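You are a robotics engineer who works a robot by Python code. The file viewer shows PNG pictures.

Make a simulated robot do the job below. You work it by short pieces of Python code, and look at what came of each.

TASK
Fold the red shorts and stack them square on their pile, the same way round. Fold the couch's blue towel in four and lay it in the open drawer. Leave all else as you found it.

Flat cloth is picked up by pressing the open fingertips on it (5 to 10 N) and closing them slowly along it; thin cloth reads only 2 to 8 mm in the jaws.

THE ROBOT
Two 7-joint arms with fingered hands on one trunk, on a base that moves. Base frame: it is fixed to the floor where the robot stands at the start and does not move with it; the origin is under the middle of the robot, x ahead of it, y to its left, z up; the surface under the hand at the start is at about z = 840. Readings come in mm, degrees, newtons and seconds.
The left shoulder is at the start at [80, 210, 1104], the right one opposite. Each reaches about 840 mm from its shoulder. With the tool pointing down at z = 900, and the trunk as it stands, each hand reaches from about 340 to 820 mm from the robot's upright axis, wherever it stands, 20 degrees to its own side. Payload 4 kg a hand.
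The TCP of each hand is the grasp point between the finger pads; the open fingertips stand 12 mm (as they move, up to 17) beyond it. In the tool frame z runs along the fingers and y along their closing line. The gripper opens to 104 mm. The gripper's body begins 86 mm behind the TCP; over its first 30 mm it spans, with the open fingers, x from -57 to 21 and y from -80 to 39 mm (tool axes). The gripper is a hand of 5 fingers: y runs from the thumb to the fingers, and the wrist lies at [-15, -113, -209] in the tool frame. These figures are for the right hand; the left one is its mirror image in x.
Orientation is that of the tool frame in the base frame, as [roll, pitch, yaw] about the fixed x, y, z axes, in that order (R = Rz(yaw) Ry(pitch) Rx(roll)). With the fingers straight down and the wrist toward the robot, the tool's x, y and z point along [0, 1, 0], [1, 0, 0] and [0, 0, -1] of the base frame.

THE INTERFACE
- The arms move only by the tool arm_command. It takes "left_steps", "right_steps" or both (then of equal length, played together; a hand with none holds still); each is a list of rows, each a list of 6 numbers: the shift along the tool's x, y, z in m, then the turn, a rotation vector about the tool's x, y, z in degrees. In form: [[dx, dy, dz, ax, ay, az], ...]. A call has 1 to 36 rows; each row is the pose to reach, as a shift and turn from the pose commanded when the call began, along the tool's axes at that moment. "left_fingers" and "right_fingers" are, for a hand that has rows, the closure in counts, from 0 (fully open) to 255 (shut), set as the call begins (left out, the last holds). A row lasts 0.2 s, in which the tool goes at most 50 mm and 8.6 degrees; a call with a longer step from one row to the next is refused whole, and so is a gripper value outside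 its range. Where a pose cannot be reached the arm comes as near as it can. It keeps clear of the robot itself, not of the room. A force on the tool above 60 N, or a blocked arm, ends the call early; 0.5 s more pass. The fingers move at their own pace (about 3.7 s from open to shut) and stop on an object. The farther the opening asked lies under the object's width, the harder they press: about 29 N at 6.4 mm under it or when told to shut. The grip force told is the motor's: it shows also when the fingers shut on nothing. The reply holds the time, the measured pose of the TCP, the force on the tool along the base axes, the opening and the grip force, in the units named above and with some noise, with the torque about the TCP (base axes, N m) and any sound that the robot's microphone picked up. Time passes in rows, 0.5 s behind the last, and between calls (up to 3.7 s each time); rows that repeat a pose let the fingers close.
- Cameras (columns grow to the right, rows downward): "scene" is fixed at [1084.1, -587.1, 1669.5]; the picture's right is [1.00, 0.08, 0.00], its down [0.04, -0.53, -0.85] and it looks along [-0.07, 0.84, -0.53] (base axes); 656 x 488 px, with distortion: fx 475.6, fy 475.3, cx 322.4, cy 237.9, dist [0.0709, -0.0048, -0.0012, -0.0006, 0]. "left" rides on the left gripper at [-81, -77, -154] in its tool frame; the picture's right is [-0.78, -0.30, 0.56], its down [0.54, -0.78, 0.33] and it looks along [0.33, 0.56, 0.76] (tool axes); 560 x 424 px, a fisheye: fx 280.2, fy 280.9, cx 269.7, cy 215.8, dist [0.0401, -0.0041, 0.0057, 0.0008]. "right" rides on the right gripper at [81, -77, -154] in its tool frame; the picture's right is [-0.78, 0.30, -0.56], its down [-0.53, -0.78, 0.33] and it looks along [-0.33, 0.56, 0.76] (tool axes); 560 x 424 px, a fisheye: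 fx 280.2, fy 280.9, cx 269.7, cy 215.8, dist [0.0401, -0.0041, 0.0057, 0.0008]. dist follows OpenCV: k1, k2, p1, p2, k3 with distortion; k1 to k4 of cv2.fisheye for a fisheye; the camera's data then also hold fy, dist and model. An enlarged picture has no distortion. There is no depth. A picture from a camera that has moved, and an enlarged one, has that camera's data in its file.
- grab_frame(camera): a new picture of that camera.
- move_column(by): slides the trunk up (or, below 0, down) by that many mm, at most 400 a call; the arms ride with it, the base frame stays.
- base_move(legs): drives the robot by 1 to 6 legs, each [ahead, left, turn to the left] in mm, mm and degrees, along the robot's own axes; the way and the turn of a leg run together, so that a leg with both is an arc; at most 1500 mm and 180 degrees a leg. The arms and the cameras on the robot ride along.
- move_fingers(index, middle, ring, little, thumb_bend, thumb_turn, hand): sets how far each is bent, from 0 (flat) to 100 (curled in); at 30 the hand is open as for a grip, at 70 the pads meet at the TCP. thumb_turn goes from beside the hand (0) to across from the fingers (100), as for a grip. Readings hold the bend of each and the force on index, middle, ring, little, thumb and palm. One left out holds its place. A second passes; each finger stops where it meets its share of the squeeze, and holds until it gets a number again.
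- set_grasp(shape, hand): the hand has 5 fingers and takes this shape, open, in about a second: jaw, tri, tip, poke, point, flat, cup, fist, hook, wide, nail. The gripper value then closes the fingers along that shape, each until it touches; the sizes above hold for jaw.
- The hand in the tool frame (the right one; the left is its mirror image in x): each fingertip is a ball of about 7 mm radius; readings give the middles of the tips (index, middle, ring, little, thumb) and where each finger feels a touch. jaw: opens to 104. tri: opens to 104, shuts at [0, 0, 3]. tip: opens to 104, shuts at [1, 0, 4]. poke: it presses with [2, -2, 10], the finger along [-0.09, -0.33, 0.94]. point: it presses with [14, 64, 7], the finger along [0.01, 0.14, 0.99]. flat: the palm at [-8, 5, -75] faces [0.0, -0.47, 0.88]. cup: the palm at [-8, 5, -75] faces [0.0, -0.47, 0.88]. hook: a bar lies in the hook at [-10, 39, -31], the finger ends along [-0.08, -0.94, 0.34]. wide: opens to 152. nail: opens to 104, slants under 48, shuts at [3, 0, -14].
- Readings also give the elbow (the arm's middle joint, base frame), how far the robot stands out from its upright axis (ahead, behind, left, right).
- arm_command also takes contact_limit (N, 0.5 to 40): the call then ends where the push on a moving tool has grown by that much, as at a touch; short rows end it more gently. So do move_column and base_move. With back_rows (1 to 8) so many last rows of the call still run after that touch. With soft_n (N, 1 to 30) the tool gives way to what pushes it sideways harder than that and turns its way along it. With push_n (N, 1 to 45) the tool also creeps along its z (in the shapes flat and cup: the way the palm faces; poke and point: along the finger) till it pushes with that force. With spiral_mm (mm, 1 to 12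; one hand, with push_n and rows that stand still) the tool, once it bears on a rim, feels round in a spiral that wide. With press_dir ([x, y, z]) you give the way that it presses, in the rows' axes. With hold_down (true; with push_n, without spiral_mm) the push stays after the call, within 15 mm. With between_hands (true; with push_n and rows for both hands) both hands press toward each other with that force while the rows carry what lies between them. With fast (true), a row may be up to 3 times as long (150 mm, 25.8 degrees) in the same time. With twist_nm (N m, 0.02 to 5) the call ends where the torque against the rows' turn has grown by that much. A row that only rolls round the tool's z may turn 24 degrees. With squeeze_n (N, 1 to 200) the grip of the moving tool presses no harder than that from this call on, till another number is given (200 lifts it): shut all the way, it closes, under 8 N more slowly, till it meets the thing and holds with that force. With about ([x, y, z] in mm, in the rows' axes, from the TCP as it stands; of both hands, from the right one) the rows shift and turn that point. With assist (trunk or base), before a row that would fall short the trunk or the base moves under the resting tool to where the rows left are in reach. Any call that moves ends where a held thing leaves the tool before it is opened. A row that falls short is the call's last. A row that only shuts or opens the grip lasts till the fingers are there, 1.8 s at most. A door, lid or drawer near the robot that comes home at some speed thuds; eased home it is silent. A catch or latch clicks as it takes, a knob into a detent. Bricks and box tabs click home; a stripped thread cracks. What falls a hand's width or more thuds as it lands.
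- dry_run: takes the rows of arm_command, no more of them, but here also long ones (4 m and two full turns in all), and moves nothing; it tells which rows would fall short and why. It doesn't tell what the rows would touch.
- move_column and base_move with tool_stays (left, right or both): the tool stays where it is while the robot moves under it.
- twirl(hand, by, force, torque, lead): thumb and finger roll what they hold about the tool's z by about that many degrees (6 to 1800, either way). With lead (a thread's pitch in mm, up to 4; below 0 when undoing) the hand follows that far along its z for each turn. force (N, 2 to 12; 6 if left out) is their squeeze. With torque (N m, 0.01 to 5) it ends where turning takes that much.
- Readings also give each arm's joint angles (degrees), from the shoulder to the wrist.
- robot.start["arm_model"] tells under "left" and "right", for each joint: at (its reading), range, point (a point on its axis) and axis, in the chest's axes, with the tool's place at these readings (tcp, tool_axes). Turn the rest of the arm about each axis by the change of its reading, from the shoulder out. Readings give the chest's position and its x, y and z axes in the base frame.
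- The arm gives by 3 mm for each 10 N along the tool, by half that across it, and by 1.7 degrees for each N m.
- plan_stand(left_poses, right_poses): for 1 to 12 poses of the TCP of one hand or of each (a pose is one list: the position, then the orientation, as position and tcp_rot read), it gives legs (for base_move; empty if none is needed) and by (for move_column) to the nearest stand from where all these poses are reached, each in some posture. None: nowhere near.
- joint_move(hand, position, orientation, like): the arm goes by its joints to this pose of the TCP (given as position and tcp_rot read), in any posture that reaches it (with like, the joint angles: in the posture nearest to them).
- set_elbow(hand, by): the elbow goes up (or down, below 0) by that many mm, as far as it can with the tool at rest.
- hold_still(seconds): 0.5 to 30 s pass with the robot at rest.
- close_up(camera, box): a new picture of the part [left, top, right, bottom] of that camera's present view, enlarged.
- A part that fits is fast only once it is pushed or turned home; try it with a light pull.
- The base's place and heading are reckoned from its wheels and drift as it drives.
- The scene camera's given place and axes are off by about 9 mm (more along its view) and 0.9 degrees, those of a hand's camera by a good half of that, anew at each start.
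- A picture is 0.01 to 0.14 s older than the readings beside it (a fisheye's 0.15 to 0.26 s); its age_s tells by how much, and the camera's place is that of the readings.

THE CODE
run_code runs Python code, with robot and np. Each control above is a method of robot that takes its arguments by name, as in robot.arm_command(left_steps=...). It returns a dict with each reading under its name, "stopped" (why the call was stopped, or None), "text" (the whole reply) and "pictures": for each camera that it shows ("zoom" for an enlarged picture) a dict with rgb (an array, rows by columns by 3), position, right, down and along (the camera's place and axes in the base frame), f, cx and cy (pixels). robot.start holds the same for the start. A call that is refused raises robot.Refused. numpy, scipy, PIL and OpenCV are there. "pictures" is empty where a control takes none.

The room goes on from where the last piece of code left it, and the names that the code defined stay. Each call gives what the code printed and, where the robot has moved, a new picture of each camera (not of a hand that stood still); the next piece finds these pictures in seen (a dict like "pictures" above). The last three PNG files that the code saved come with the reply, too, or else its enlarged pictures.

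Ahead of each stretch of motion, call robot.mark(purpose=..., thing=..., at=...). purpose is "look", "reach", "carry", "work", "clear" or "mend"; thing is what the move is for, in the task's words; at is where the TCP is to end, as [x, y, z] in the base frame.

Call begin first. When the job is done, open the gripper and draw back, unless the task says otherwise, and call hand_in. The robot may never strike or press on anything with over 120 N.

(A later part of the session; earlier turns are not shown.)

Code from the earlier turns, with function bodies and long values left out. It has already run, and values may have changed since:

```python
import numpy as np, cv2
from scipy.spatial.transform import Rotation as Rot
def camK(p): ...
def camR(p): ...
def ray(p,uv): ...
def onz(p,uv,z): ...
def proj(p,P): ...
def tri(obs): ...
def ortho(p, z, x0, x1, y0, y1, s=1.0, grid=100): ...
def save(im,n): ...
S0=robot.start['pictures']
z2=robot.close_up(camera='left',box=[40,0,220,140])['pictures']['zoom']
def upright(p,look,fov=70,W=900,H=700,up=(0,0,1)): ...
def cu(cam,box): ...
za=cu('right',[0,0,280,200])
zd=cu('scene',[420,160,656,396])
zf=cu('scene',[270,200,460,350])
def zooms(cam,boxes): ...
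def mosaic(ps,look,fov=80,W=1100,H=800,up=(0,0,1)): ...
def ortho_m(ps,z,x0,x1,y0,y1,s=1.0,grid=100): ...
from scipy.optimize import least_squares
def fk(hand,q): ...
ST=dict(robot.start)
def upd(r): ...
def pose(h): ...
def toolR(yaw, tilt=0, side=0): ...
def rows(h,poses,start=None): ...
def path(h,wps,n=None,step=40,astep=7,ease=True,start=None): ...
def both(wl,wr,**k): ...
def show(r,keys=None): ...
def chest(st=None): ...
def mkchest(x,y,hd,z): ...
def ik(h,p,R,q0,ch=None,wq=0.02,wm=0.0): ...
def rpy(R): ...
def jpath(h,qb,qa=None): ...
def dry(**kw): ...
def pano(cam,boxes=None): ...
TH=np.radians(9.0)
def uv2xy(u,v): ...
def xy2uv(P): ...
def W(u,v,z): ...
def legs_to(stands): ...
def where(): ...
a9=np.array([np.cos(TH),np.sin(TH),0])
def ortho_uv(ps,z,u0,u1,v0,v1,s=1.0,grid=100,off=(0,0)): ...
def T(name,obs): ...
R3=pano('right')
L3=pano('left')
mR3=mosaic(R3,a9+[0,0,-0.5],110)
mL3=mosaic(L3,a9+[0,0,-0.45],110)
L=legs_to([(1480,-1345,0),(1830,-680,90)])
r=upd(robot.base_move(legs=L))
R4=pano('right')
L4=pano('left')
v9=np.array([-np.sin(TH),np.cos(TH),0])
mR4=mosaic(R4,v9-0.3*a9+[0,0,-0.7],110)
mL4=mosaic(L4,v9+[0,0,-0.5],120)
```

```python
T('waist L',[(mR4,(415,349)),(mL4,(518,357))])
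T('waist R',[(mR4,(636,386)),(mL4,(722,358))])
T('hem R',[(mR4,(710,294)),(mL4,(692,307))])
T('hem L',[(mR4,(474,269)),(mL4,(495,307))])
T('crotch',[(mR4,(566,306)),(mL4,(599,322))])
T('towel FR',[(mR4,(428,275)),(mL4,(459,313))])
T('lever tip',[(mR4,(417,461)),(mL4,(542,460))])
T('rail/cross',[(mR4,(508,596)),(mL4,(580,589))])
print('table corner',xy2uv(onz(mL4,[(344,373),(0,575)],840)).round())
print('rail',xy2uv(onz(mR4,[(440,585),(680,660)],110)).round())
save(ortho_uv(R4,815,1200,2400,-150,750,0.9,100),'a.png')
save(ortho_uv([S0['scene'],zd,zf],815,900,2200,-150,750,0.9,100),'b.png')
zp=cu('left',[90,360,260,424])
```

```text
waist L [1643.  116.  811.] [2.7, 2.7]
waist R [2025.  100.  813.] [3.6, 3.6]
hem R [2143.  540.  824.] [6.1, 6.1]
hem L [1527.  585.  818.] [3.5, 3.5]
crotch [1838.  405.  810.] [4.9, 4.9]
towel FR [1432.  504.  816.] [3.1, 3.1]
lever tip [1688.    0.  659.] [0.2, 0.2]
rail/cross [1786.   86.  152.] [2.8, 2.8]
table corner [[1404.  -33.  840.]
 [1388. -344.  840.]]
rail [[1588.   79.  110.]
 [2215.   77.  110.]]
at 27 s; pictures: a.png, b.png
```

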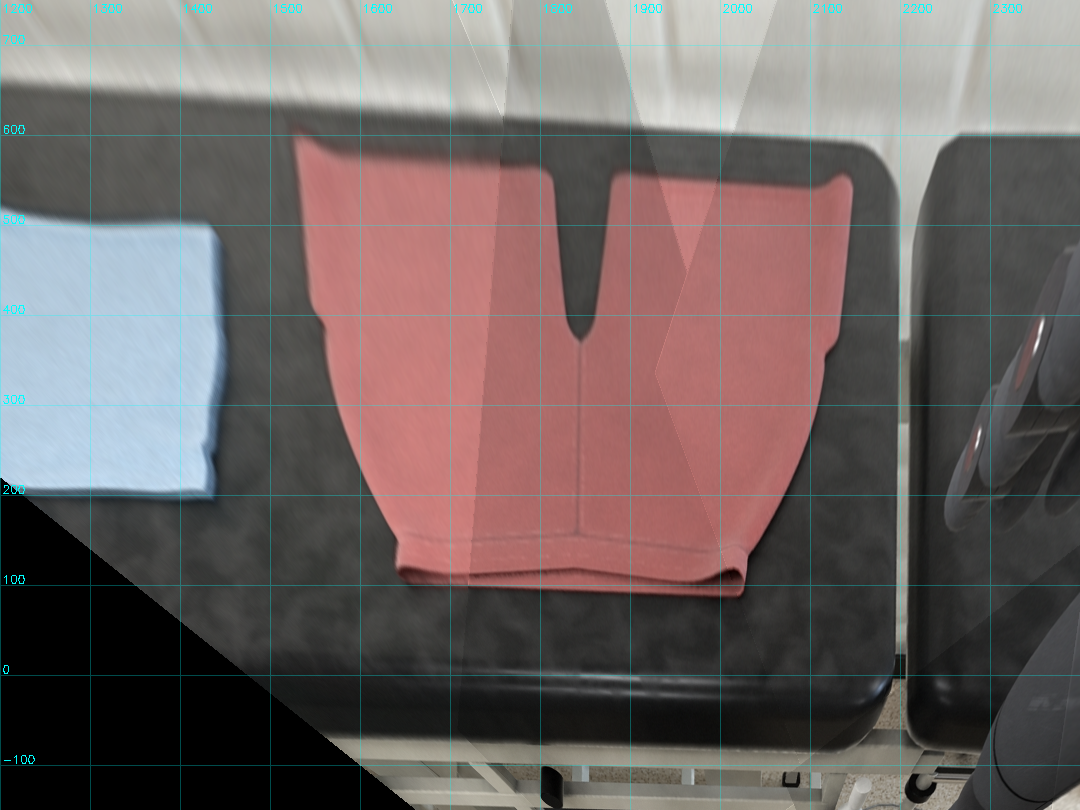

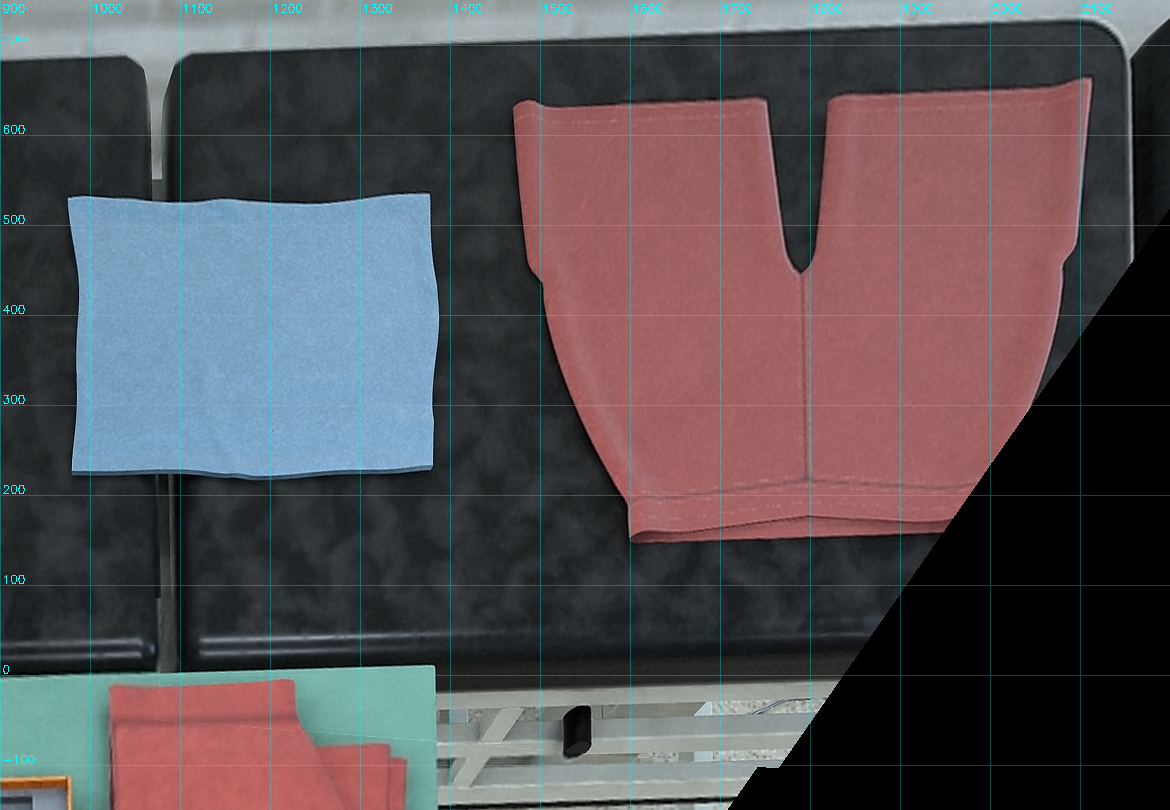

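```python
def TR(yaw,tilt=0,side=0): return toolR(yaw+9.0,tilt,side)
def stand(u,v,hr,z=1104): 
    x,y=uv2xy(u,v); return mkchest(x,y,hr+9.0,z)
def segd(a,b,c,d):
    t=np.linspace(0,1,12)[:,None]; P=a+(b-a)*t; Q=c+(d-c)*t
    return np.linalg.norm(P[:,None]-Q[None],axis=2).min()
def caps(h,q,ch):
    c,C=ch; t,R,pts=fk(h,q); t=C@t+c; R=C@R; pts=pts@C.T+c
    sx=1 if h=='right' else -1
    cam=t+R@np.array([81*sx,-77,-154]); palm=t+R@np.array([-15*sx,-20,-90])
    return [(pts[1],pts[3],60),(pts[3],pts[5],52),(pts[5],palm,48),(palm,t,45),(pts[6],cam,25)]
def clear(ql,qr,ch):
    return min(segd(a,b,c,d)-r1-r2 for a,b,r1 in caps('left',ql,ch) for c,d,r2 in caps('right',qr,ch))
QN=np.array([55,85,-85,100,45,-55,55.])
def evalseq(ch,PL,PR,verbose=False):
    ql=QN.copy(); qr=QN.copy(); worst=[0,99,999]
    for (pl,Rl),(pr,Rr) in zip(PL,PR):
        a=ik('left',pl,Rl,0.5*ql+0.5*QN,ch,wm=0.5); b=ik('right',pr,Rr,0.5*qr+0.5*QN,ch,wm=0.5); ql,qr=a['q'],b['q']
        cl=clear(ql,qr,ch)
        worst=[max(worst[0],a['err'],b['err']),min(worst[1],ql[3],qr[3]),min(worst[2],round(cl))]
        if verbose: print(a['q'],a['err'],xy2uv(a['elbow']).round(),'|',b['q'],b['err'],xy2uv(b['elbow']).round(),round(cl))
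    return worst
PL=[(W(1665,155,827),TR(35)),(W(1838,148,975),TR(35)),(W(2005,140,850),TR(45))]
PR=[(W(1555,520,827),TR(145)),(W(1845,510,1080),TR(140,15)),(W(2125,495,850),TR(130,15))]
for u in (1750,1800,1850,1900):
  for hr in (105,115,125,135):
    print(u,hr,evalseq(stand(u,-245,hr),PL,PR))
```

```text
1750 105 [37.6, np.float64(3.0), -22]
1750 115 [9.1, np.float64(3.0), -39]
1750 125 [0.1, np.float64(25.8), -44]
1750 135 [0, np.float64(20.8), -65]
1800 105 [55.5, np.float64(3.0), 9]
1800 115 [26.0, np.float64(3.0), -15]
1800 125 [0.2, np.float64(6.3), -38]
1800 135 [0, np.float64(32.6), -53]
1850 105 [76.2, np.float64(3.0), 45]
1850 115 [45.6, np.float64(3.0), 18]
1850 125 [17.1, np.float64(3.0), -11]
1850 135 [0.1, np.float64(17.1), -37]
1900 105 [99.4, np.float64(3.0), 82]
1900 115 [67.9, np.float64(3.0), 54]
1900 125 [38.1, np.float64(3.0), 23]
1900 135 [11.2, np.float64(3.0), -7]
at 27 s; pictures: none, as the robot has not moved
```

```python
def arc(p0,p1,ang,k=0.9,z0=827):
    a=np.radians(ang); m=(np.array(p0)+np.array(p1))/2; d=(np.array(p1)-np.array(p0))/2
    return W(*(m-d*np.cos(a)),z0+k*np.linalg.norm(d)*np.sin(a))
wl0,wl1=(1665,160),(2005,145); hr0,hr1=(1558,515),(2122,492)
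for yl in (20,40):
  PA_L=[(arc(wl0,wl1,a),TR(yl)) for a in (0,40)]
  PA_R=[(arc(hr0,hr1,0),TR(145)),(arc(hr0,hr1,40),TR(135,25))]
  for u,hr in ((1720,115),(1750,115),(1750,120),(1750,125),(1790,125),(1790,130),(1830,135),(1850,140)):
    print('A',yl,u,hr,evalseq(stand(u,-245,hr),PA_L,PA_R))
PB_L=[(arc(wl0,wl1,a),TR(35)) for a in (40,90,135,175)]
PB_R=[(arc(hr0,hr1,a),TR(y,t)) for a,y,t in ((40,135,25),(90,130,25),(135,125,20),(175,120,15))]
for u,hr in ((1860,100),(1860,110),(1900,100),(1900,110),(1940,100),(1940,110),(1980,115)):
    print('B',u,hr,evalseq(stand(u,-245,hr),PB_L,PB_R))
```

```text
A 20 1720 115 [0.1, np.float64(11.0), 105]
A 20 1750 115 [4.9, np.float64(3.0), 107]
A 20 1750 120 [0.1, np.float64(17.2), 120]
A 20 1750 125 [0.1, np.float64(29.4), 131]
A 20 1790 125 [0.1, np.float64(17.7), 129]
A 20 1790 130 [0, np.float64(29.4), 136]
A 20 1830 135 [0.1, np.float64(28.2), 136]
A 20 1850 140 [0, np.float64(31.6), 136]
A 40 1720 115 [0.1, np.float64(11.0), 107]
A 40 1750 115 [4.9, np.float64(3.0), 111]
A 40 1750 120 [0.1, np.float64(17.2), 124]
A 40 1750 125 [0.1, np.float64(29.4), 124]
A 40 1790 125 [0.1, np.float64(17.7), 134]
A 40 1790 130 [0, np.float64(29.4), 141]
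A 40 1830 135 [0.1, np.float64(28.2), 147]
A 40 1850 140 [0, np.float64(31.6), 146]
B 1860 100 [0.1, np.float64(11.3), 95]
B 1860 110 [0, np.float64(38.1), 70]
B 1900 100 [12.2, np.float64(3.0), 124]
B 1900 110 [0.1, np.float64(26.9), 98]
B 1940 100 [31.0, np.float64(3.0), 114]
B 1940 110 [0.2, np.float64(7.4), 126]
B 1980 115 [1.6, np.float64(3.0), 137]
at 27 s; pictures: none, as the robot has not moved
```

```python
def body(a,l,z):
    x,y,h=ST['robot x, y, heading']; h=np.radians(h)
    return np.array([x+a*np.cos(h)-l*np.sin(h),y+a*np.sin(h)+l*np.cos(h),z])
def bodyR(yaw,tilt=0,side=0): return toolR(ST['robot x, y, heading'][2]+yaw,tilt,side)
tgt,R=body(460,90,980),bodyR(-45,10)
s=ik('left',tgt,R,[55,85,-85,110,45,-55,55.],wm=0.5); P,sink,dev=jpath('left',s['q']); print(s,sink,dev)
qa=np.array(ST['left_joint angles']); c,C=chest()
for t in np.linspace(0,1,9):
    q=qa+(s['q']-qa)*t; p,Rr,pts=fk('left',q); print(xy2uv(C@p+c).round(),xy2uv(C@pts[3]+c).round(),round(clear(q,ST['right_joint angles'],chest())))
robot.mark(purpose='reach',thing='red shorts',at=[float(a) for a in tgt])
try:
    r=upd(robot.joint_move(hand='left',position=[float(a) for a in tgt],orientation=rpy(R),like=[float(a) for a in s['q']])); print(r['stopped']); where()
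except robot.Refused as e: print(e)
```

```text
{'q': array([ 54.2,  85.7, -72.7, 113.8,  81.3, -61.8,  15.5]), 'err': 0.0, 'elbow': array([1499., -215., 1078.]), 'wrist': array([1743.,  -64., 1166.]), 'margin': 33.2} 0.0 366.7510743426881
[1651. -282. 1002.] [1845. -587.  851.] 240
[1689. -257. 1096.] [1851. -537.  868.] 238
[1719. -263. 1202.] [1837. -481.  886.] 229
[1759. -298. 1290.] [1800. -427.  906.] 233
[1818. -339. 1335.] [1742. -384.  931.] 257
[1887. -357. 1319.] [1667. -361.  960.] 197
[1934. -336. 1243.] [1586. -363.  995.] 116
[1923. -287. 1121.] [1509. -393. 1034.] 97
[1833. -250.  981.] [1447. -447. 1078.] 187
None
robot uv [1891. -716.] 86.1 chest z 1104.1
  left [1833.6 -250.2  979.8] [169.7, 0.1, 140.0] F [0.6, 0.7, -0.1] w 103.6 elbow [1448. -442. 1062.] q [53.0, 83.2, -70.6, 114.6, 79.1, -64.7, 16.2]
  right [2120.7 -260.2  999.9] [155.2, -0.1, -170.1] F [1.0, 1.2, 0.8] w 103.6 elbow [2399. -604. 1140.] q [73.5, 97.4, -81.2, 132.9, 45.0, -60.6, 70.7]
at 34 s; pictures: scene, left
```

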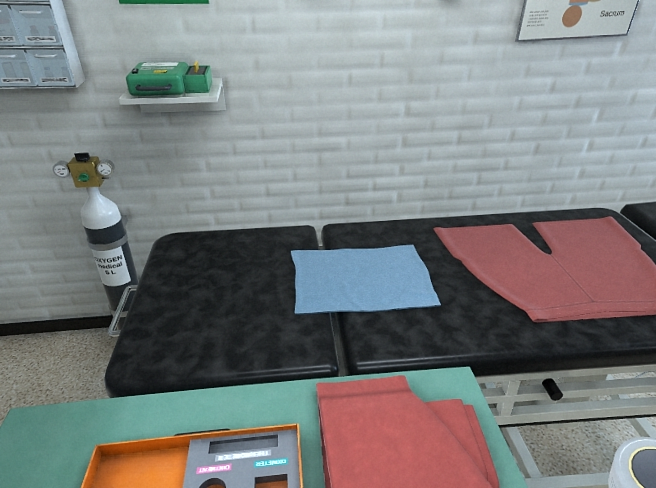

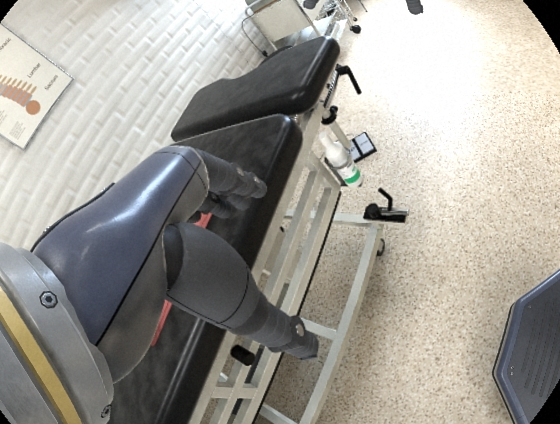

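```python
p=seen['left']; print(xy2uv(p['position']).round())
print('rail front',xy2uv(onz(p,[(322,410),(352,320),(380,240)],110)).round(),'base',xy2uv(onz(p,[(493,375),(507,310)],150)).round())
L=legs_to([(1790,-255,130)]); print(L)
robot.mark(purpose='reach',thing='red shorts',at=[float(a) for a in W(1640,235,1000)])
r=upd(robot.base_move(legs=L)); print(r['stopped']); where()
```

```text
[1808. -379. 1118.]
rail front [[1510.   49.  110.]
 [1868.   66.  110.]
 [2202.   50.  110.]] base [[1809. -463.  150.]
 [2006. -462.  150.]]
[[480.76216442182425, -47.96312901557869, 43.900000000000006]]
None
robot uv [1775. -240.] 133.1 chest z 1104.2
  left [1397.5   32.8  981.6] [169.9, 0.1, -173.0] F [0.4, -0.5, -1.6] w 103.6 elbow [1273. -378. 1063.] q [53.0, 83.4, -70.4, 114.5, 79.6, -65.0, 16.3]
  right [1601.   236.3 1001. ] [155.1, 0.0, -123.1] F [-0.7, 0.7, 1.4] w 103.6 elbow [2040.  206. 1140.] q [73.6, 97.4, -81.1, 133.0, 45.0, -60.6, 70.7]
at 37 s; pictures: scene, right, left
```

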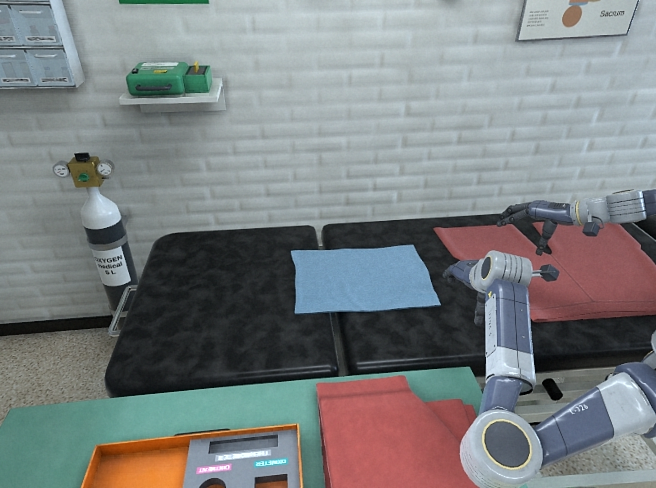

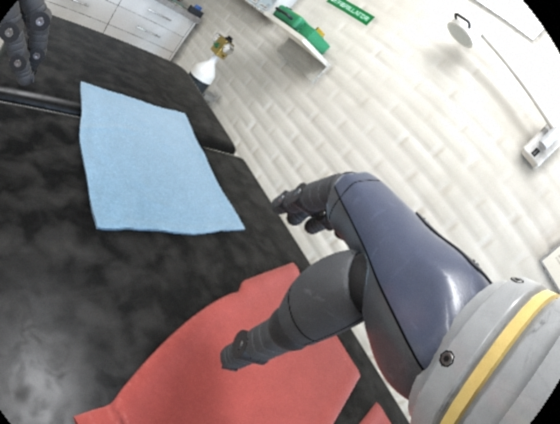

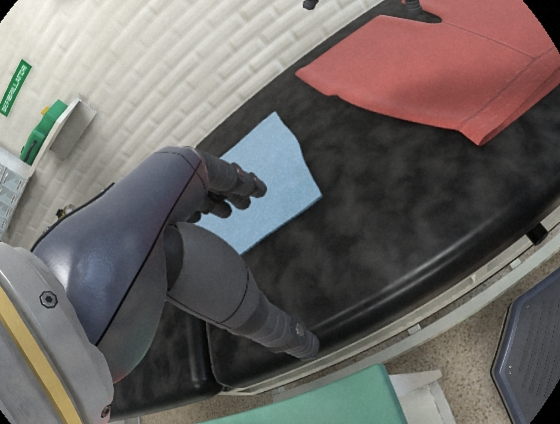

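```python
R5=pano('right'); L5=pano('left')
save(ortho_uv(R5,815,950,2200,-100,700,0.9,50),'a.png'); save(ortho_uv(L5,815,950,2200,-100,700,0.9,50),'b.png')
pr,pl=R5[0],L5[0]
T('towel NR',[(pr,(97,228)),(pl,(322,196))]);T('towel FR',[(pr,(244,229)),(pl,(275,112))])
T('hem L',[(pr,(294,263)),(pl,(295,72))]); T('waist L',[(pr,(75,417)),(pl,(481,145))]); T('notch',[(pr,(237,291)),(pl,(336,95))]); T('hem L in',[(pr,(360,376)),(pl,(379,15))])
```

```text
towel NR [1427.  208.  821.] [3.7, 3.7]
towel FR [1432.  485.  827.] [8.3, 8.3]
hem L [1526.  558.  839.] [9.8, 9.8]
waist L [1634.  120.  827.] [1.4, 1.4]
notch [1549.  384.  830.] [6.9, 6.9]
hem L in [1770.  534.  843.] [10.5, 10.5]
at 37 s; pictures: a.png, b.png
```

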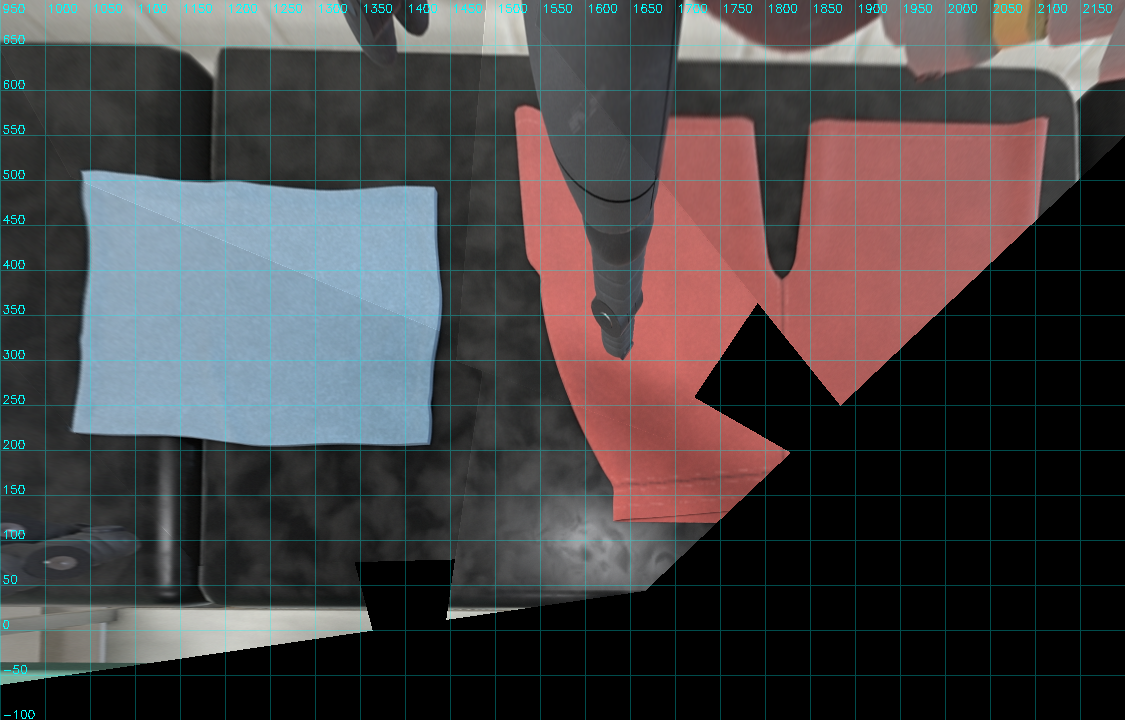

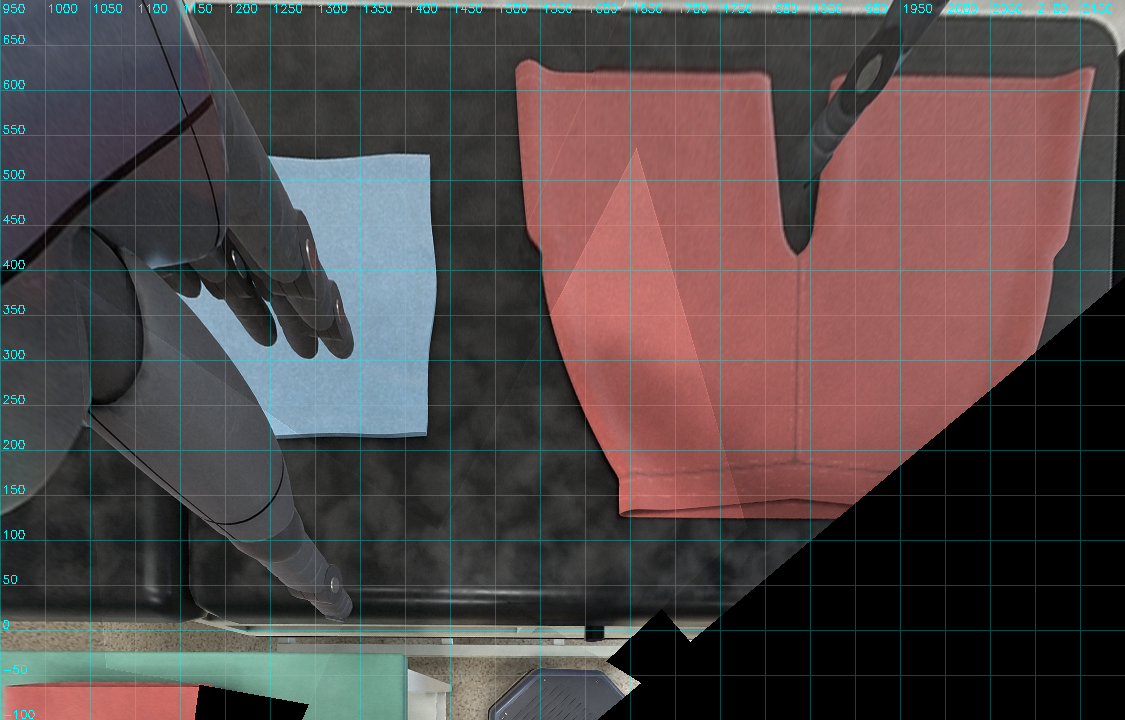

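```python
gl,gr=(1662,162),(1552,530)
RL,RR=TR(30),TR(148)
wl=[(W(1580,110,950),TR(50,3)),(W(*gl,885),RL)]; wr=[(W(1565,450,960),TR(143,8)),(W(*gr,885),RR)]
print(dry(**both(wl+[(W(*gl,820),RL)],wr+[(W(*gr,820),RR)])))
kw=both(wl,wr); print(len(kw['left_steps']))
d=dry(**kw); print(d)
if d.startswith('every'):
    robot.mark(purpose='reach',thing='red shorts',at=[float(a) for a in W(*gr,885)])
    r=upd(robot.arm_command(left_fingers=85,right_fingers=85,**kw)); print(r['stopped']); where()
    print(ST['left_fingertips'],ST['right_fingertips'])
```

```text
every row is in reach
11
every row is in reach
None
robot uv [1775. -240.] 133.1 chest z 1104.3
  left [1660.7  163.3  884.7] [-180.0, 0.2, 129.1] F [-1.6, 0.2, 0.8] w 70.7 elbow [1365. -111. 1048.] q [-4.1, 79.8, -78.9, 77.2, 93.1, -64.5, -26.2]
  right [1550.3  530.6  884.2] [-179.9, -0.1, -113.1] F [-0.7, 0.3, -0.1] w 70.3 elbow [1860.  259. 1088.] q [36.9, 87.3, -83.8, 33.1, 96.9, -56.3, -22.8]
[[-6.1, 40.8, 3.6], [10.5, 42.0, 4.1], [27.2, 41.9, 0.6], [41.6, 41.4, -11.4], [-0.7, -43.1, 3.4]] [[5.4, 40.4, 4.3], [-11.4, 42.0, 3.4], [-27.2, 41.6, -0.6], [-42.4, 43.8, -12.8], [0.2, -42.8, 3.0]]
at 41 s; pictures: scene, right, left
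```

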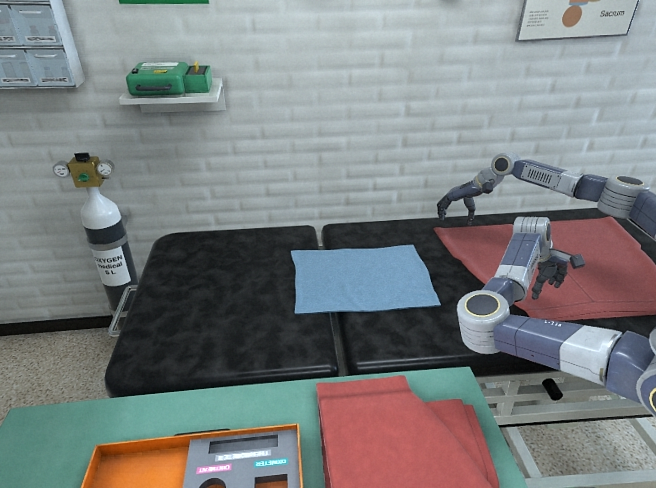

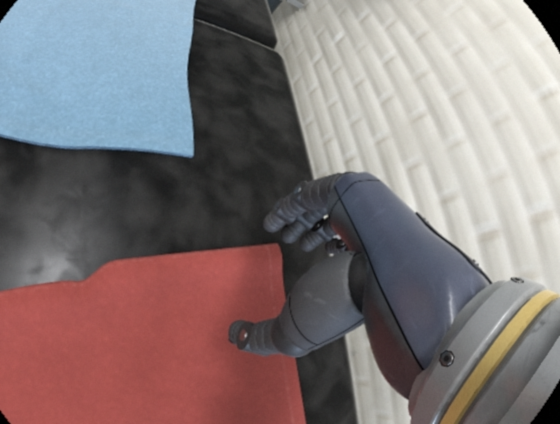

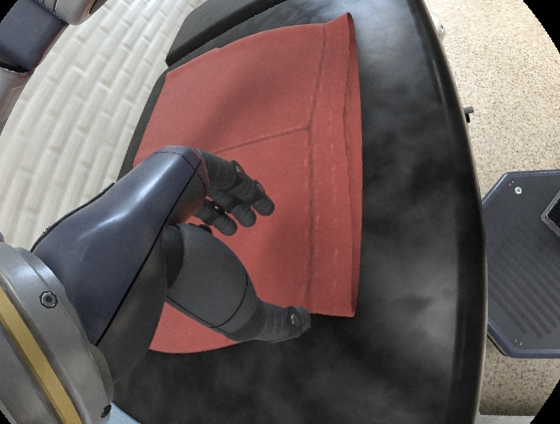

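```python
R6=pano('right'); L6=pano('left')
def tips(h):
    p,R=pose(h); return p+R.apply(np.array(ST[h+'_fingertips']))
def marks(im,pts,u0,v1,s,col=(0,255,0),rad=7):
    for q in pts: cv2.circle(im,(int(round((q[0]-u0)*s)),int(round((v1-q[1])*s))),max(2,int(rad*s)),col,1)
    return im
a=ortho_uv(R6,820,1350,1850,330,700,2,50); marks(a,xy2uv(tips('right')),1350,700,2); save(a,'a.png')
b=ortho_uv(L6,820,1500,2200,30,650,1.5,50); marks(b,xy2uv(tips('left')),1500,650,1.5); save(b,'b.png')
zs6=cu('scene',[400,150,600,330]); im=zs6['rgb'].copy()
for h in('left','right'):
    for q in proj(zs6,tips(h)): cv2.circle(im,(int(q[0]),int(q[1])),5,(0,255,0),1)
save(im,'c.png'); print(xy2uv(tips('right')).round(),xy2uv(tips('left')).round())
```

```text
[[1513.  547.  880.]
 [1521.  563.  881.]
 [1530.  576.  885.]
 [1536.  590.  897.]
 [1586.  508.  881.]] [[1699.  178.  881.]
 [1692.  193.  881.]
 [1683.  208.  884.]
 [1676.  220.  896.]
 [1624.  141.  881.]]
at 41 s; pictures: a.png, b.png, c.png
```

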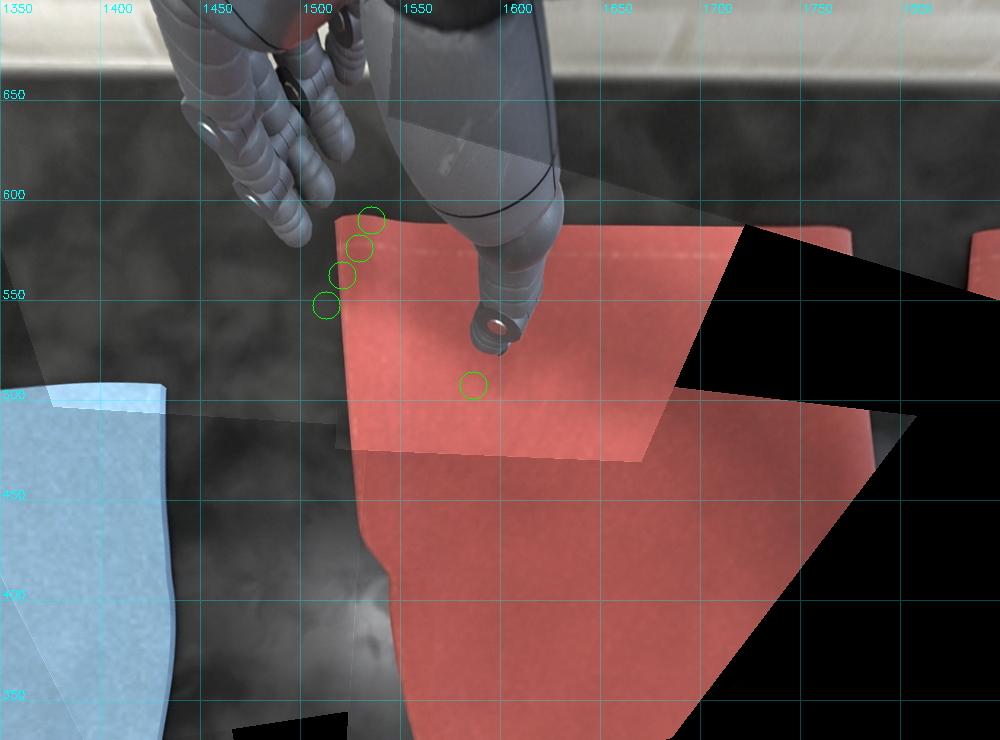

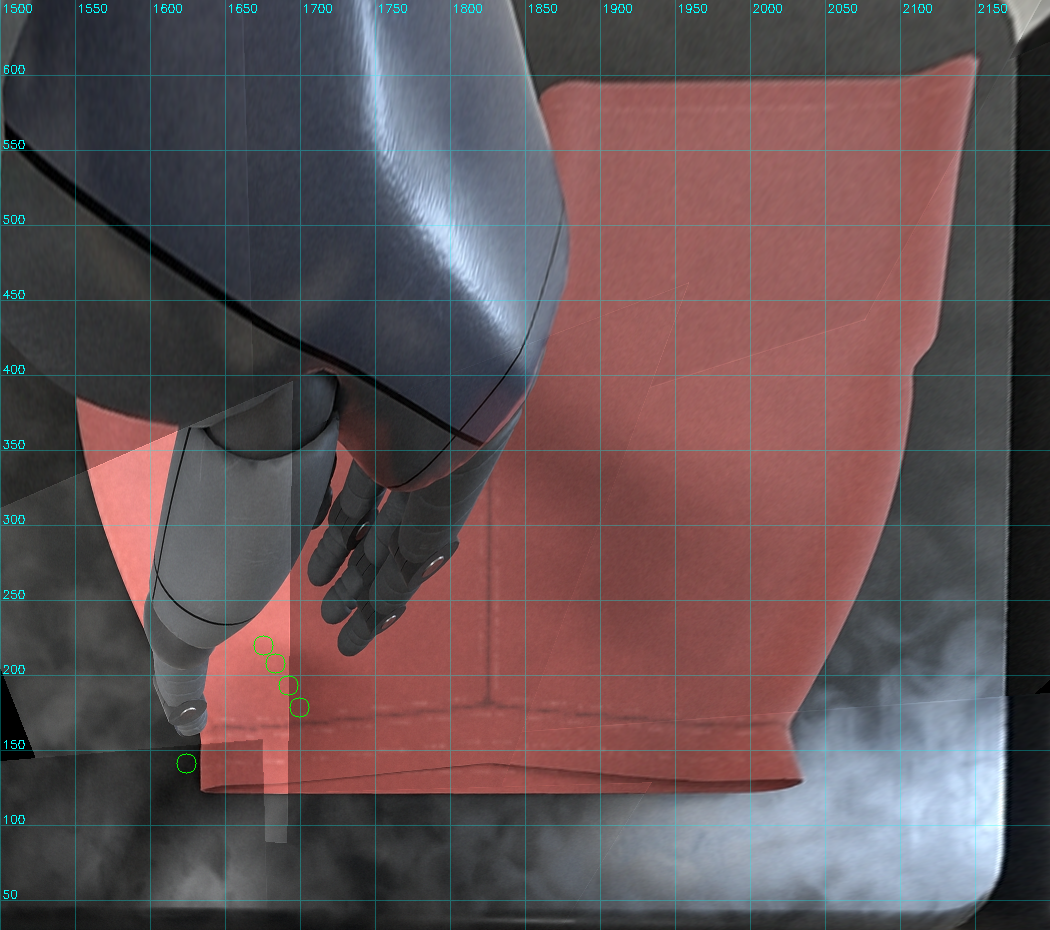

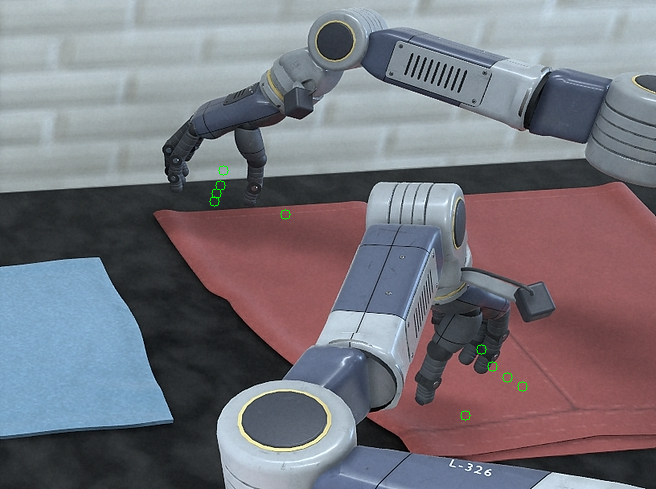

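```python
def o2r(p,px,u0,v1,s,z):
    P=W(u0+px[0]/s,v1-px[1]/s,z); d=P-np.array(p['position']); return d/np.linalg.norm(d)
OBS=[]  # (camera kind, stand, picture, name, ray)
def addo(kind,st,p,par,d):
    for n,px in d.items(): OBS.append((kind,st,p,n,o2r(p,px,*par)))
addo('right',5,R5[0],(950,700,.9,815),dict(tFL=(82,171),tFR=(436,188),tNR=(430,443),tNL=(72,431),hLo=(515,108),hLi=(753,120),hRi=(811,122),hRo=(1048,118),cr=(782,279),wL=(613,520)))
addo('left',5,L5[0],(950,700,.9,815),dict(tFR=(430,155),tNR=(427,433),hLo=(516,64),hLi=(770,74),hRi=(832,78),hRo=(1094,68),cr=(798,255),wL=(619,514),ju=(797,462)))
addo('right',5,R6[0],(1350,700,2,820),dict(tFR=(164,385),hLo=(335,219),hLi=(850,230),hRi=(973,232)))
addo('left',5,L6[0],(1500,650,1.5,820),dict(wL=(201,790),ju=(489,704),hRo=(977,56),hRi=(545,88),wR=(802,781)))
addo('scene',0,S0['scene'],(900,750,.9,815),dict(tFL=(68,198),tFR=(430,194),tNR=(433,466),tNL=(72,471),hLo=(514,105),hLi=(766,99),hRi=(829,97),hRo=(1091,78),cr=(802,272),wL=(631,540),ju=(807,479)))
addo('right',4,R4[0],(1200,750,.9,815),dict(tFR=(213,226),tNR=(213,493),hLo=(293,128),hLi=(550,170),hRi=(613,175),hRo=(852,178),cr=(580,342),ju=(578,533),wL=(398,575),wR=(743,580)))
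def addp(kind,st,p,d):
    for n,px in d.items(): OBS.append((kind,st,p,n,ray(p,px)[0]))
addp('right',0,za,dict(tFL=(69,108),tFR=(313,116),tNR=(462,258),tNL=(373,326),hLo=(289,60),cr=(444,154),wL=(516,264)))
addp('left',0,z2,dict(tFR=(438,415),tNR=(540,290),hLo=(404,428),cr=(435,318),wL=(535,226)))
addp('left',0,S0['left'],dict(tFL=(176.5,145),tNL=(254.5,66)))
addp('scene',0,zs6,dict(rth=(253,197),lth=(424,396),rix=(177,189)))
KN=dict(rth=tips('right')[4],lth=tips('left')[4],rix=tips('right')[0])
names=sorted({o[3] for o in OBS}-set(KN))
def camfix(kind,p,x):
    Rc=camR(p); i={'left':0,'right':6,'scene':12}[kind]
    dR=Rot.from_rotvec(Rc.T@np.radians(x[i:i+3])); return np.array(p['position'])+Rc.T@x[i+3:i+6],dR
def odo(st,x):
    if st==5: return Rot.identity(),np.zeros(3)
    i={0:18,4:21}[st]; R=Rot.from_euler('z',x[i+2],degrees=True); c=W(1700,300,0)
    return R,c-R.apply(c)+[x[i],x[i+1],0]
X0=np.array([tri([(o[2],proj(o[2],np.array(o[2]['position'])+500*o[4])[0]) for o in OBS if o[3]==n])[0] for n in names])
def res(x):
    P=dict(zip(names,x[24:].reshape(-1,3))); P.update(KN); r=[]
    for kind,st,p,n,d in OBS:
        o,dR=camfix(kind,p,x); Ro,to=odo(st,x); o=Ro.apply(o)+to; d=Ro.apply(dR.apply(d))
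        e=P[n]-o; dist=np.linalg.norm(e); r+=list(np.cross(e,d)/(1.5+0.0012*dist))
    r+=list(x[0:3]/.5)+list(x[3:6]/4)+list(x[6:9]/.5)+list(x[9:12]/4)+list(x[12:15]/.8)+list(x[15:18]/9)+list(x[18:21]/[80,80,3])+list(x[21:24]/[20,20,1.5])
    zt=np.mean([P[n][2] for n in('tFL','tFR','tNL','tNR')]); r+=[(P[n][2]-zt)/1.0 for n in('tFL','tFR','tNL','tNR')]
    return np.array(r)
sol=least_squares(res,np.r_[np.zeros(24),X0.ravel()],loss='soft_l1'); CAL=sol.x[:24].copy()
print(CAL.reshape(-1,3).round(2)); print('rms',np.sqrt(np.mean(res(sol.x)**2)))
PT=dict(zip(names,xy2uv(sol.x[24:].reshape(-1,3)).round(1)))
for n in names: print(n,PT[n])
rr=res(sol.x)[:3*len(OBS)].reshape(-1,3); print([(o[0],o[1],o[3],round(float(np.linalg.norm(e)),1)) for o,e in zip(OBS,rr) if np.linalg.norm(e)>1.5])
```

```text
[[-8.200e-01 -9.000e-02 -1.000e-01]
 [ 1.030e+00  3.640e+00  7.130e+00]
 [ 5.800e-01 -6.000e-02 -9.600e-01]
 [ 3.480e+00 -2.630e+00  1.250e+00]
 [-2.800e-01 -4.000e-02  6.200e-01]
 [-8.500e-01 -1.980e+00  5.940e+00]
 [ 4.187e+01 -1.463e+01 -7.700e-01]
 [-1.460e+00  7.040e+00  6.200e-01]]
rms 0.44730636318471945
cr [1827.1  420.1  802.4]
hLi [1788.9  609.   804.4]
hLo [1510.3  603.6  811.3]
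hRi [1860.2  611.8  802.4]
hRo [2139.3  615.8  807.4]
ju [1830.2  191.7  802.2]
tFL [1016.1  521.6  806.9]
tFR [1417.6  515.7  806. ]
tNL [1014.1  222.6  806.1]
tNR [1416.8  217.   805. ]
wL [1630.9  129.3  805.9]
wR [2024.9  135.   810.8]
[('right', 4, 'hLo', 1.9), ('scene', 0, 'rth', 1.6)]
at 41 s; pictures: none, as the robot has not moved
```

```python
def fix(p,kind):
    o,dR=camfix(kind,p,CAL); q=dict(p)
    if kind=='scene':
        Ro,to=odo(0,CAL); o=Ro.apply(o)+to; dR=Ro*dR
    q['position']=o
    for k in('right','down','along'): q[k]=dR.apply(np.array(p[k],float))
    return q
def fpano(cam,boxes=None): return [fix(p,cam) for p in pano(cam,boxes)]
def still(n): return [[0.]*6]*n
gl,gr=(1661,168),(1546,538)
robot.mark(purpose='reach',thing='red shorts',at=[float(a) for a in W(*gr,815)])
kw=both([(W(*gl,836),RL)],[(W(*gr,836),RR)],step=20); print(dry(**kw))
r=upd(robot.arm_command(**kw)); print(r['stopped']); where()
r=upd(robot.arm_command(left_steps=still(10),right_steps=still(10),push_n=6)); print(r['text']); where()
```

```text
every row is in reach
None
robot uv [1775. -240.] 133.1 chest z 1104.0
  left [1660.4  167.9  835.6] [-180.0, 0.3, 129.1] F [-1.0, -0.7, -0.1] w 70.7 elbow [1370. -114. 1024.] q [-4.4, 75.1, -82.5, 74.8, 90.9, -60.0, -29.5]
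  right [1546.   538.1  835.5] [-179.9, -0.2, -113.1] F [0.3, 0.0, 0.3] w 70.3 elbow [1843.  256. 1062.] q [33.6, 82.5, -82.6, 26.5, 96.6, -52.8, -28.1]
clock: 44.2
left_position: [1614.1, 425.4, 813.8]
left_tcp_rot: [179.7, 0.1, 129.1]
left_contact_force: [0.3, -0.9, 3.7]
left_mean force: [-0.5, -0.87, 0.55]
left_moment: [-0.06, -0.04, 0.18]
left_width: 70.3
left_gripper_force: 0.0
left_shape: jaw
left_bend: [43.0, 43.0, 43.0, 45.0, 43.0, 99.0]
left_finger forces: [0.0, 0.1, 0.0, 0.0, 0.0, 0.0]
left_fingertips: [[-6.1, 40.8, 3.6], [10.5, 42.0, 4.1], [27.2, 41.9, 0.6], [41.6, 41.4, -11.4], [-0.7, -43.1, 3.4]]
left_joint angles: [-4.4, 72.3, -83.3, 73.8, 89.4, -58.1, -31.2]
left_elbow: [1374.0, 99.0, 1011.0]
right_position: [1442.4, 773.2, 812.6]
right_tcp_rot: [-180.0, 0.0, -113.2]
right_contact_force: [-0.5, 0.5, 4.8]
right_mean force: [-0.75, 0.17, 0.25]
right_moment: [0.15, -0.03, -0.14]
right_width: 70.3
right_gripper_force: 0.0
right_shape: jaw
right_bend: [43.0, 43.0, 43.0, 43.0, 43.0, 99.0]
right_finger forces: [0.0, 0.0, 0.0, 0.0, 0.0, 0.0]
right_fingertips: [[5.4, 40.4, 4.3], [-11.4, 42.0, 3.4], [-27.2, 41.6, -0.6], [-42.4, 43.8, -12.8], [0.2, -42.8, 3.0]]
right_joint angles: [32.3, 80.0, -81.6, 23.9, 96.1, -50.9, -30.3]
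right_elbow: [1774.0, 537.0, 1050.0]
left joints allow a turn about the tool's z of: [80.0, -150.0]
right joints allow a turn about the tool's z of: [80.0, -10.0]
trunk travel left (down, up): [-479.0, 361.0]
robot x, y, heading: [1790.9, 40.3, 142.1]
stands out: [800.0, 270.0, 280.0, 460.0]
chest position: [1788.4, 40.6, 1104.2]
chest axes: [[-0.7893, 0.6141, -0.0024], [-0.6141, -0.7893, 0.0007], [-0.0014, 0.002, 1.0]]
robot uv [1775. -240.] 133.1 chest z 1104.2
  left [1660.8  167.7  813.8] [179.7, 0.1, 129.1] F [0.3, -0.9, 3.7] w 70.3 elbow [1373. -117. 1011.] q [-4.4, 72.3, -83.3, 73.8, 89.4, -58.1, -31.2]
  right [1545.6  538.   812.6] [-180.0, 0.0, -113.2] F [-0.5, 0.5, 4.8] w 70.3 elbow [1836.  253. 1050.] q [32.3, 80.0, -81.6, 23.9, 96.1, -50.9, -30.3]
at 44 s; pictures: scene, right, left
```

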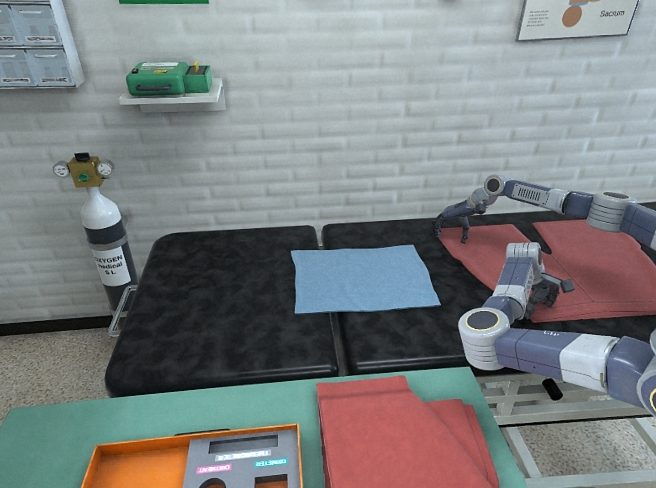

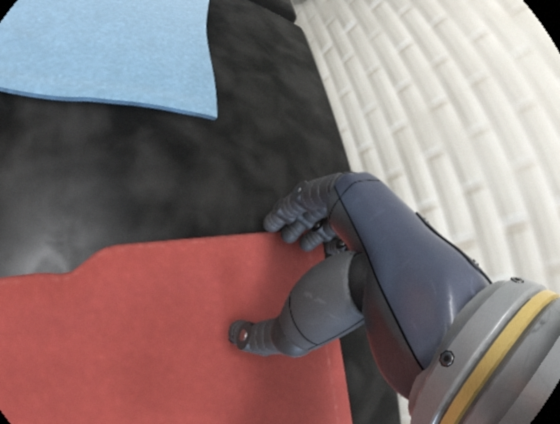

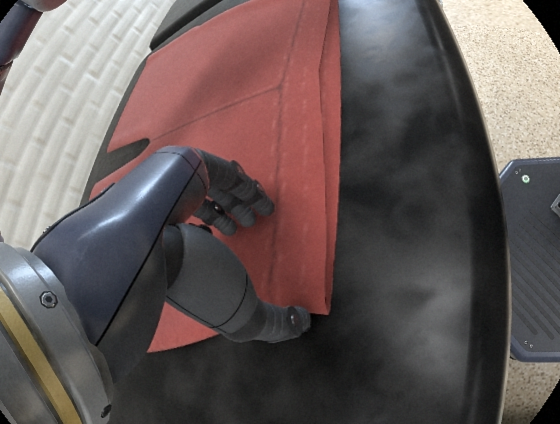

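```python
robot.mark(purpose='work',thing='red shorts',at=[float(a) for a in W(1566,525,812)])
r=upd(robot.arm_command(left_steps=still(3),right_steps=still(3),push_n=7)); where()
def comp(mm,n=13,extra=3): return [[0,mm/1000*min(1,(i+1)/n),0,0,0,0] for i in range(n+extra)]
r=upd(robot.arm_command(left_steps=comp(22),right_steps=comp(-22),left_fingers=255,right_fingers=255,push_n=7)); print(r['stopped']); where()
for k in('left_finger forces','right_finger forces','left_gripper_force','right_gripper_force','left_fingertips','right_fingertips'): print(k,ST[k])
a=cu('right',[170,170,370,370]); b=cu('left',[170,150,370,350]); c=cu('scene',[410,180,600,340])
```

```text
robot uv [1775. -240.] 133.1 chest z 1104.0
  left [1661.1  168.   813.5] [179.4, -0.3, 129.1] F [0.1, -1.3, 6.4] w 68.9 elbow [1372. -118. 1010.] q [-4.3, 72.1, -83.3, 74.0, 89.1, -57.7, -31.3]
  right [1545.6  538.1  812.7] [179.8, 0.0, -113.2] F [0.2, 0.4, 7.0] w 70.3 elbow [1836.  253. 1049.] q [32.3, 80.0, -81.5, 23.8, 96.1, -50.7, -30.6]
None
robot uv [1775. -240.] 133.1 chest z 1104.0
  left [1679.3  178.8  813.9] [179.9, -0.2, 129.2] F [0.4, -2.2, 8.7] w 1.0 elbow [1388. -103. 1012.] q [-8.7, 72.6, -82.5, 70.5, 88.5, -57.8, -30.1]
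  right [1564.5  525.7  813. ] [-179.9, 0.0, -113.1] F [0.7, -2.0, 6.4] w 0.0 elbow [1871.  254. 1046.] q [38.9, 79.2, -83.1, 34.4, 93.2, -50.6, -25.4]
left_finger forces [0.0, 0.0, 0.1, 0.1, 4.4, 0.0]
right_finger forces [0.1, 0.0, 0.0, 0.1, 0.1, 0.0]
left_gripper_force 19.8
right_gripper_force 29.1
left_fingertips [[-6.9, 15.4, 3.7], [10.9, 15.0, 3.5], [27.1, 0.5, 1.4], [43.1, 42.7, -12.0], [0.4, -6.0, 4.6]]
right_fingertips [[7.0, 0.6, 4.8], [-10.7, 4.2, 3.8], [-28.3, 0.7, 0.2], [-42.1, 1.4, -12.8], [0.1, -12.0, 2.8]]
at 49 s; pictures: scene, right, left, 173_zoom.png, 174_zoom.png, 175_zoom.png
```

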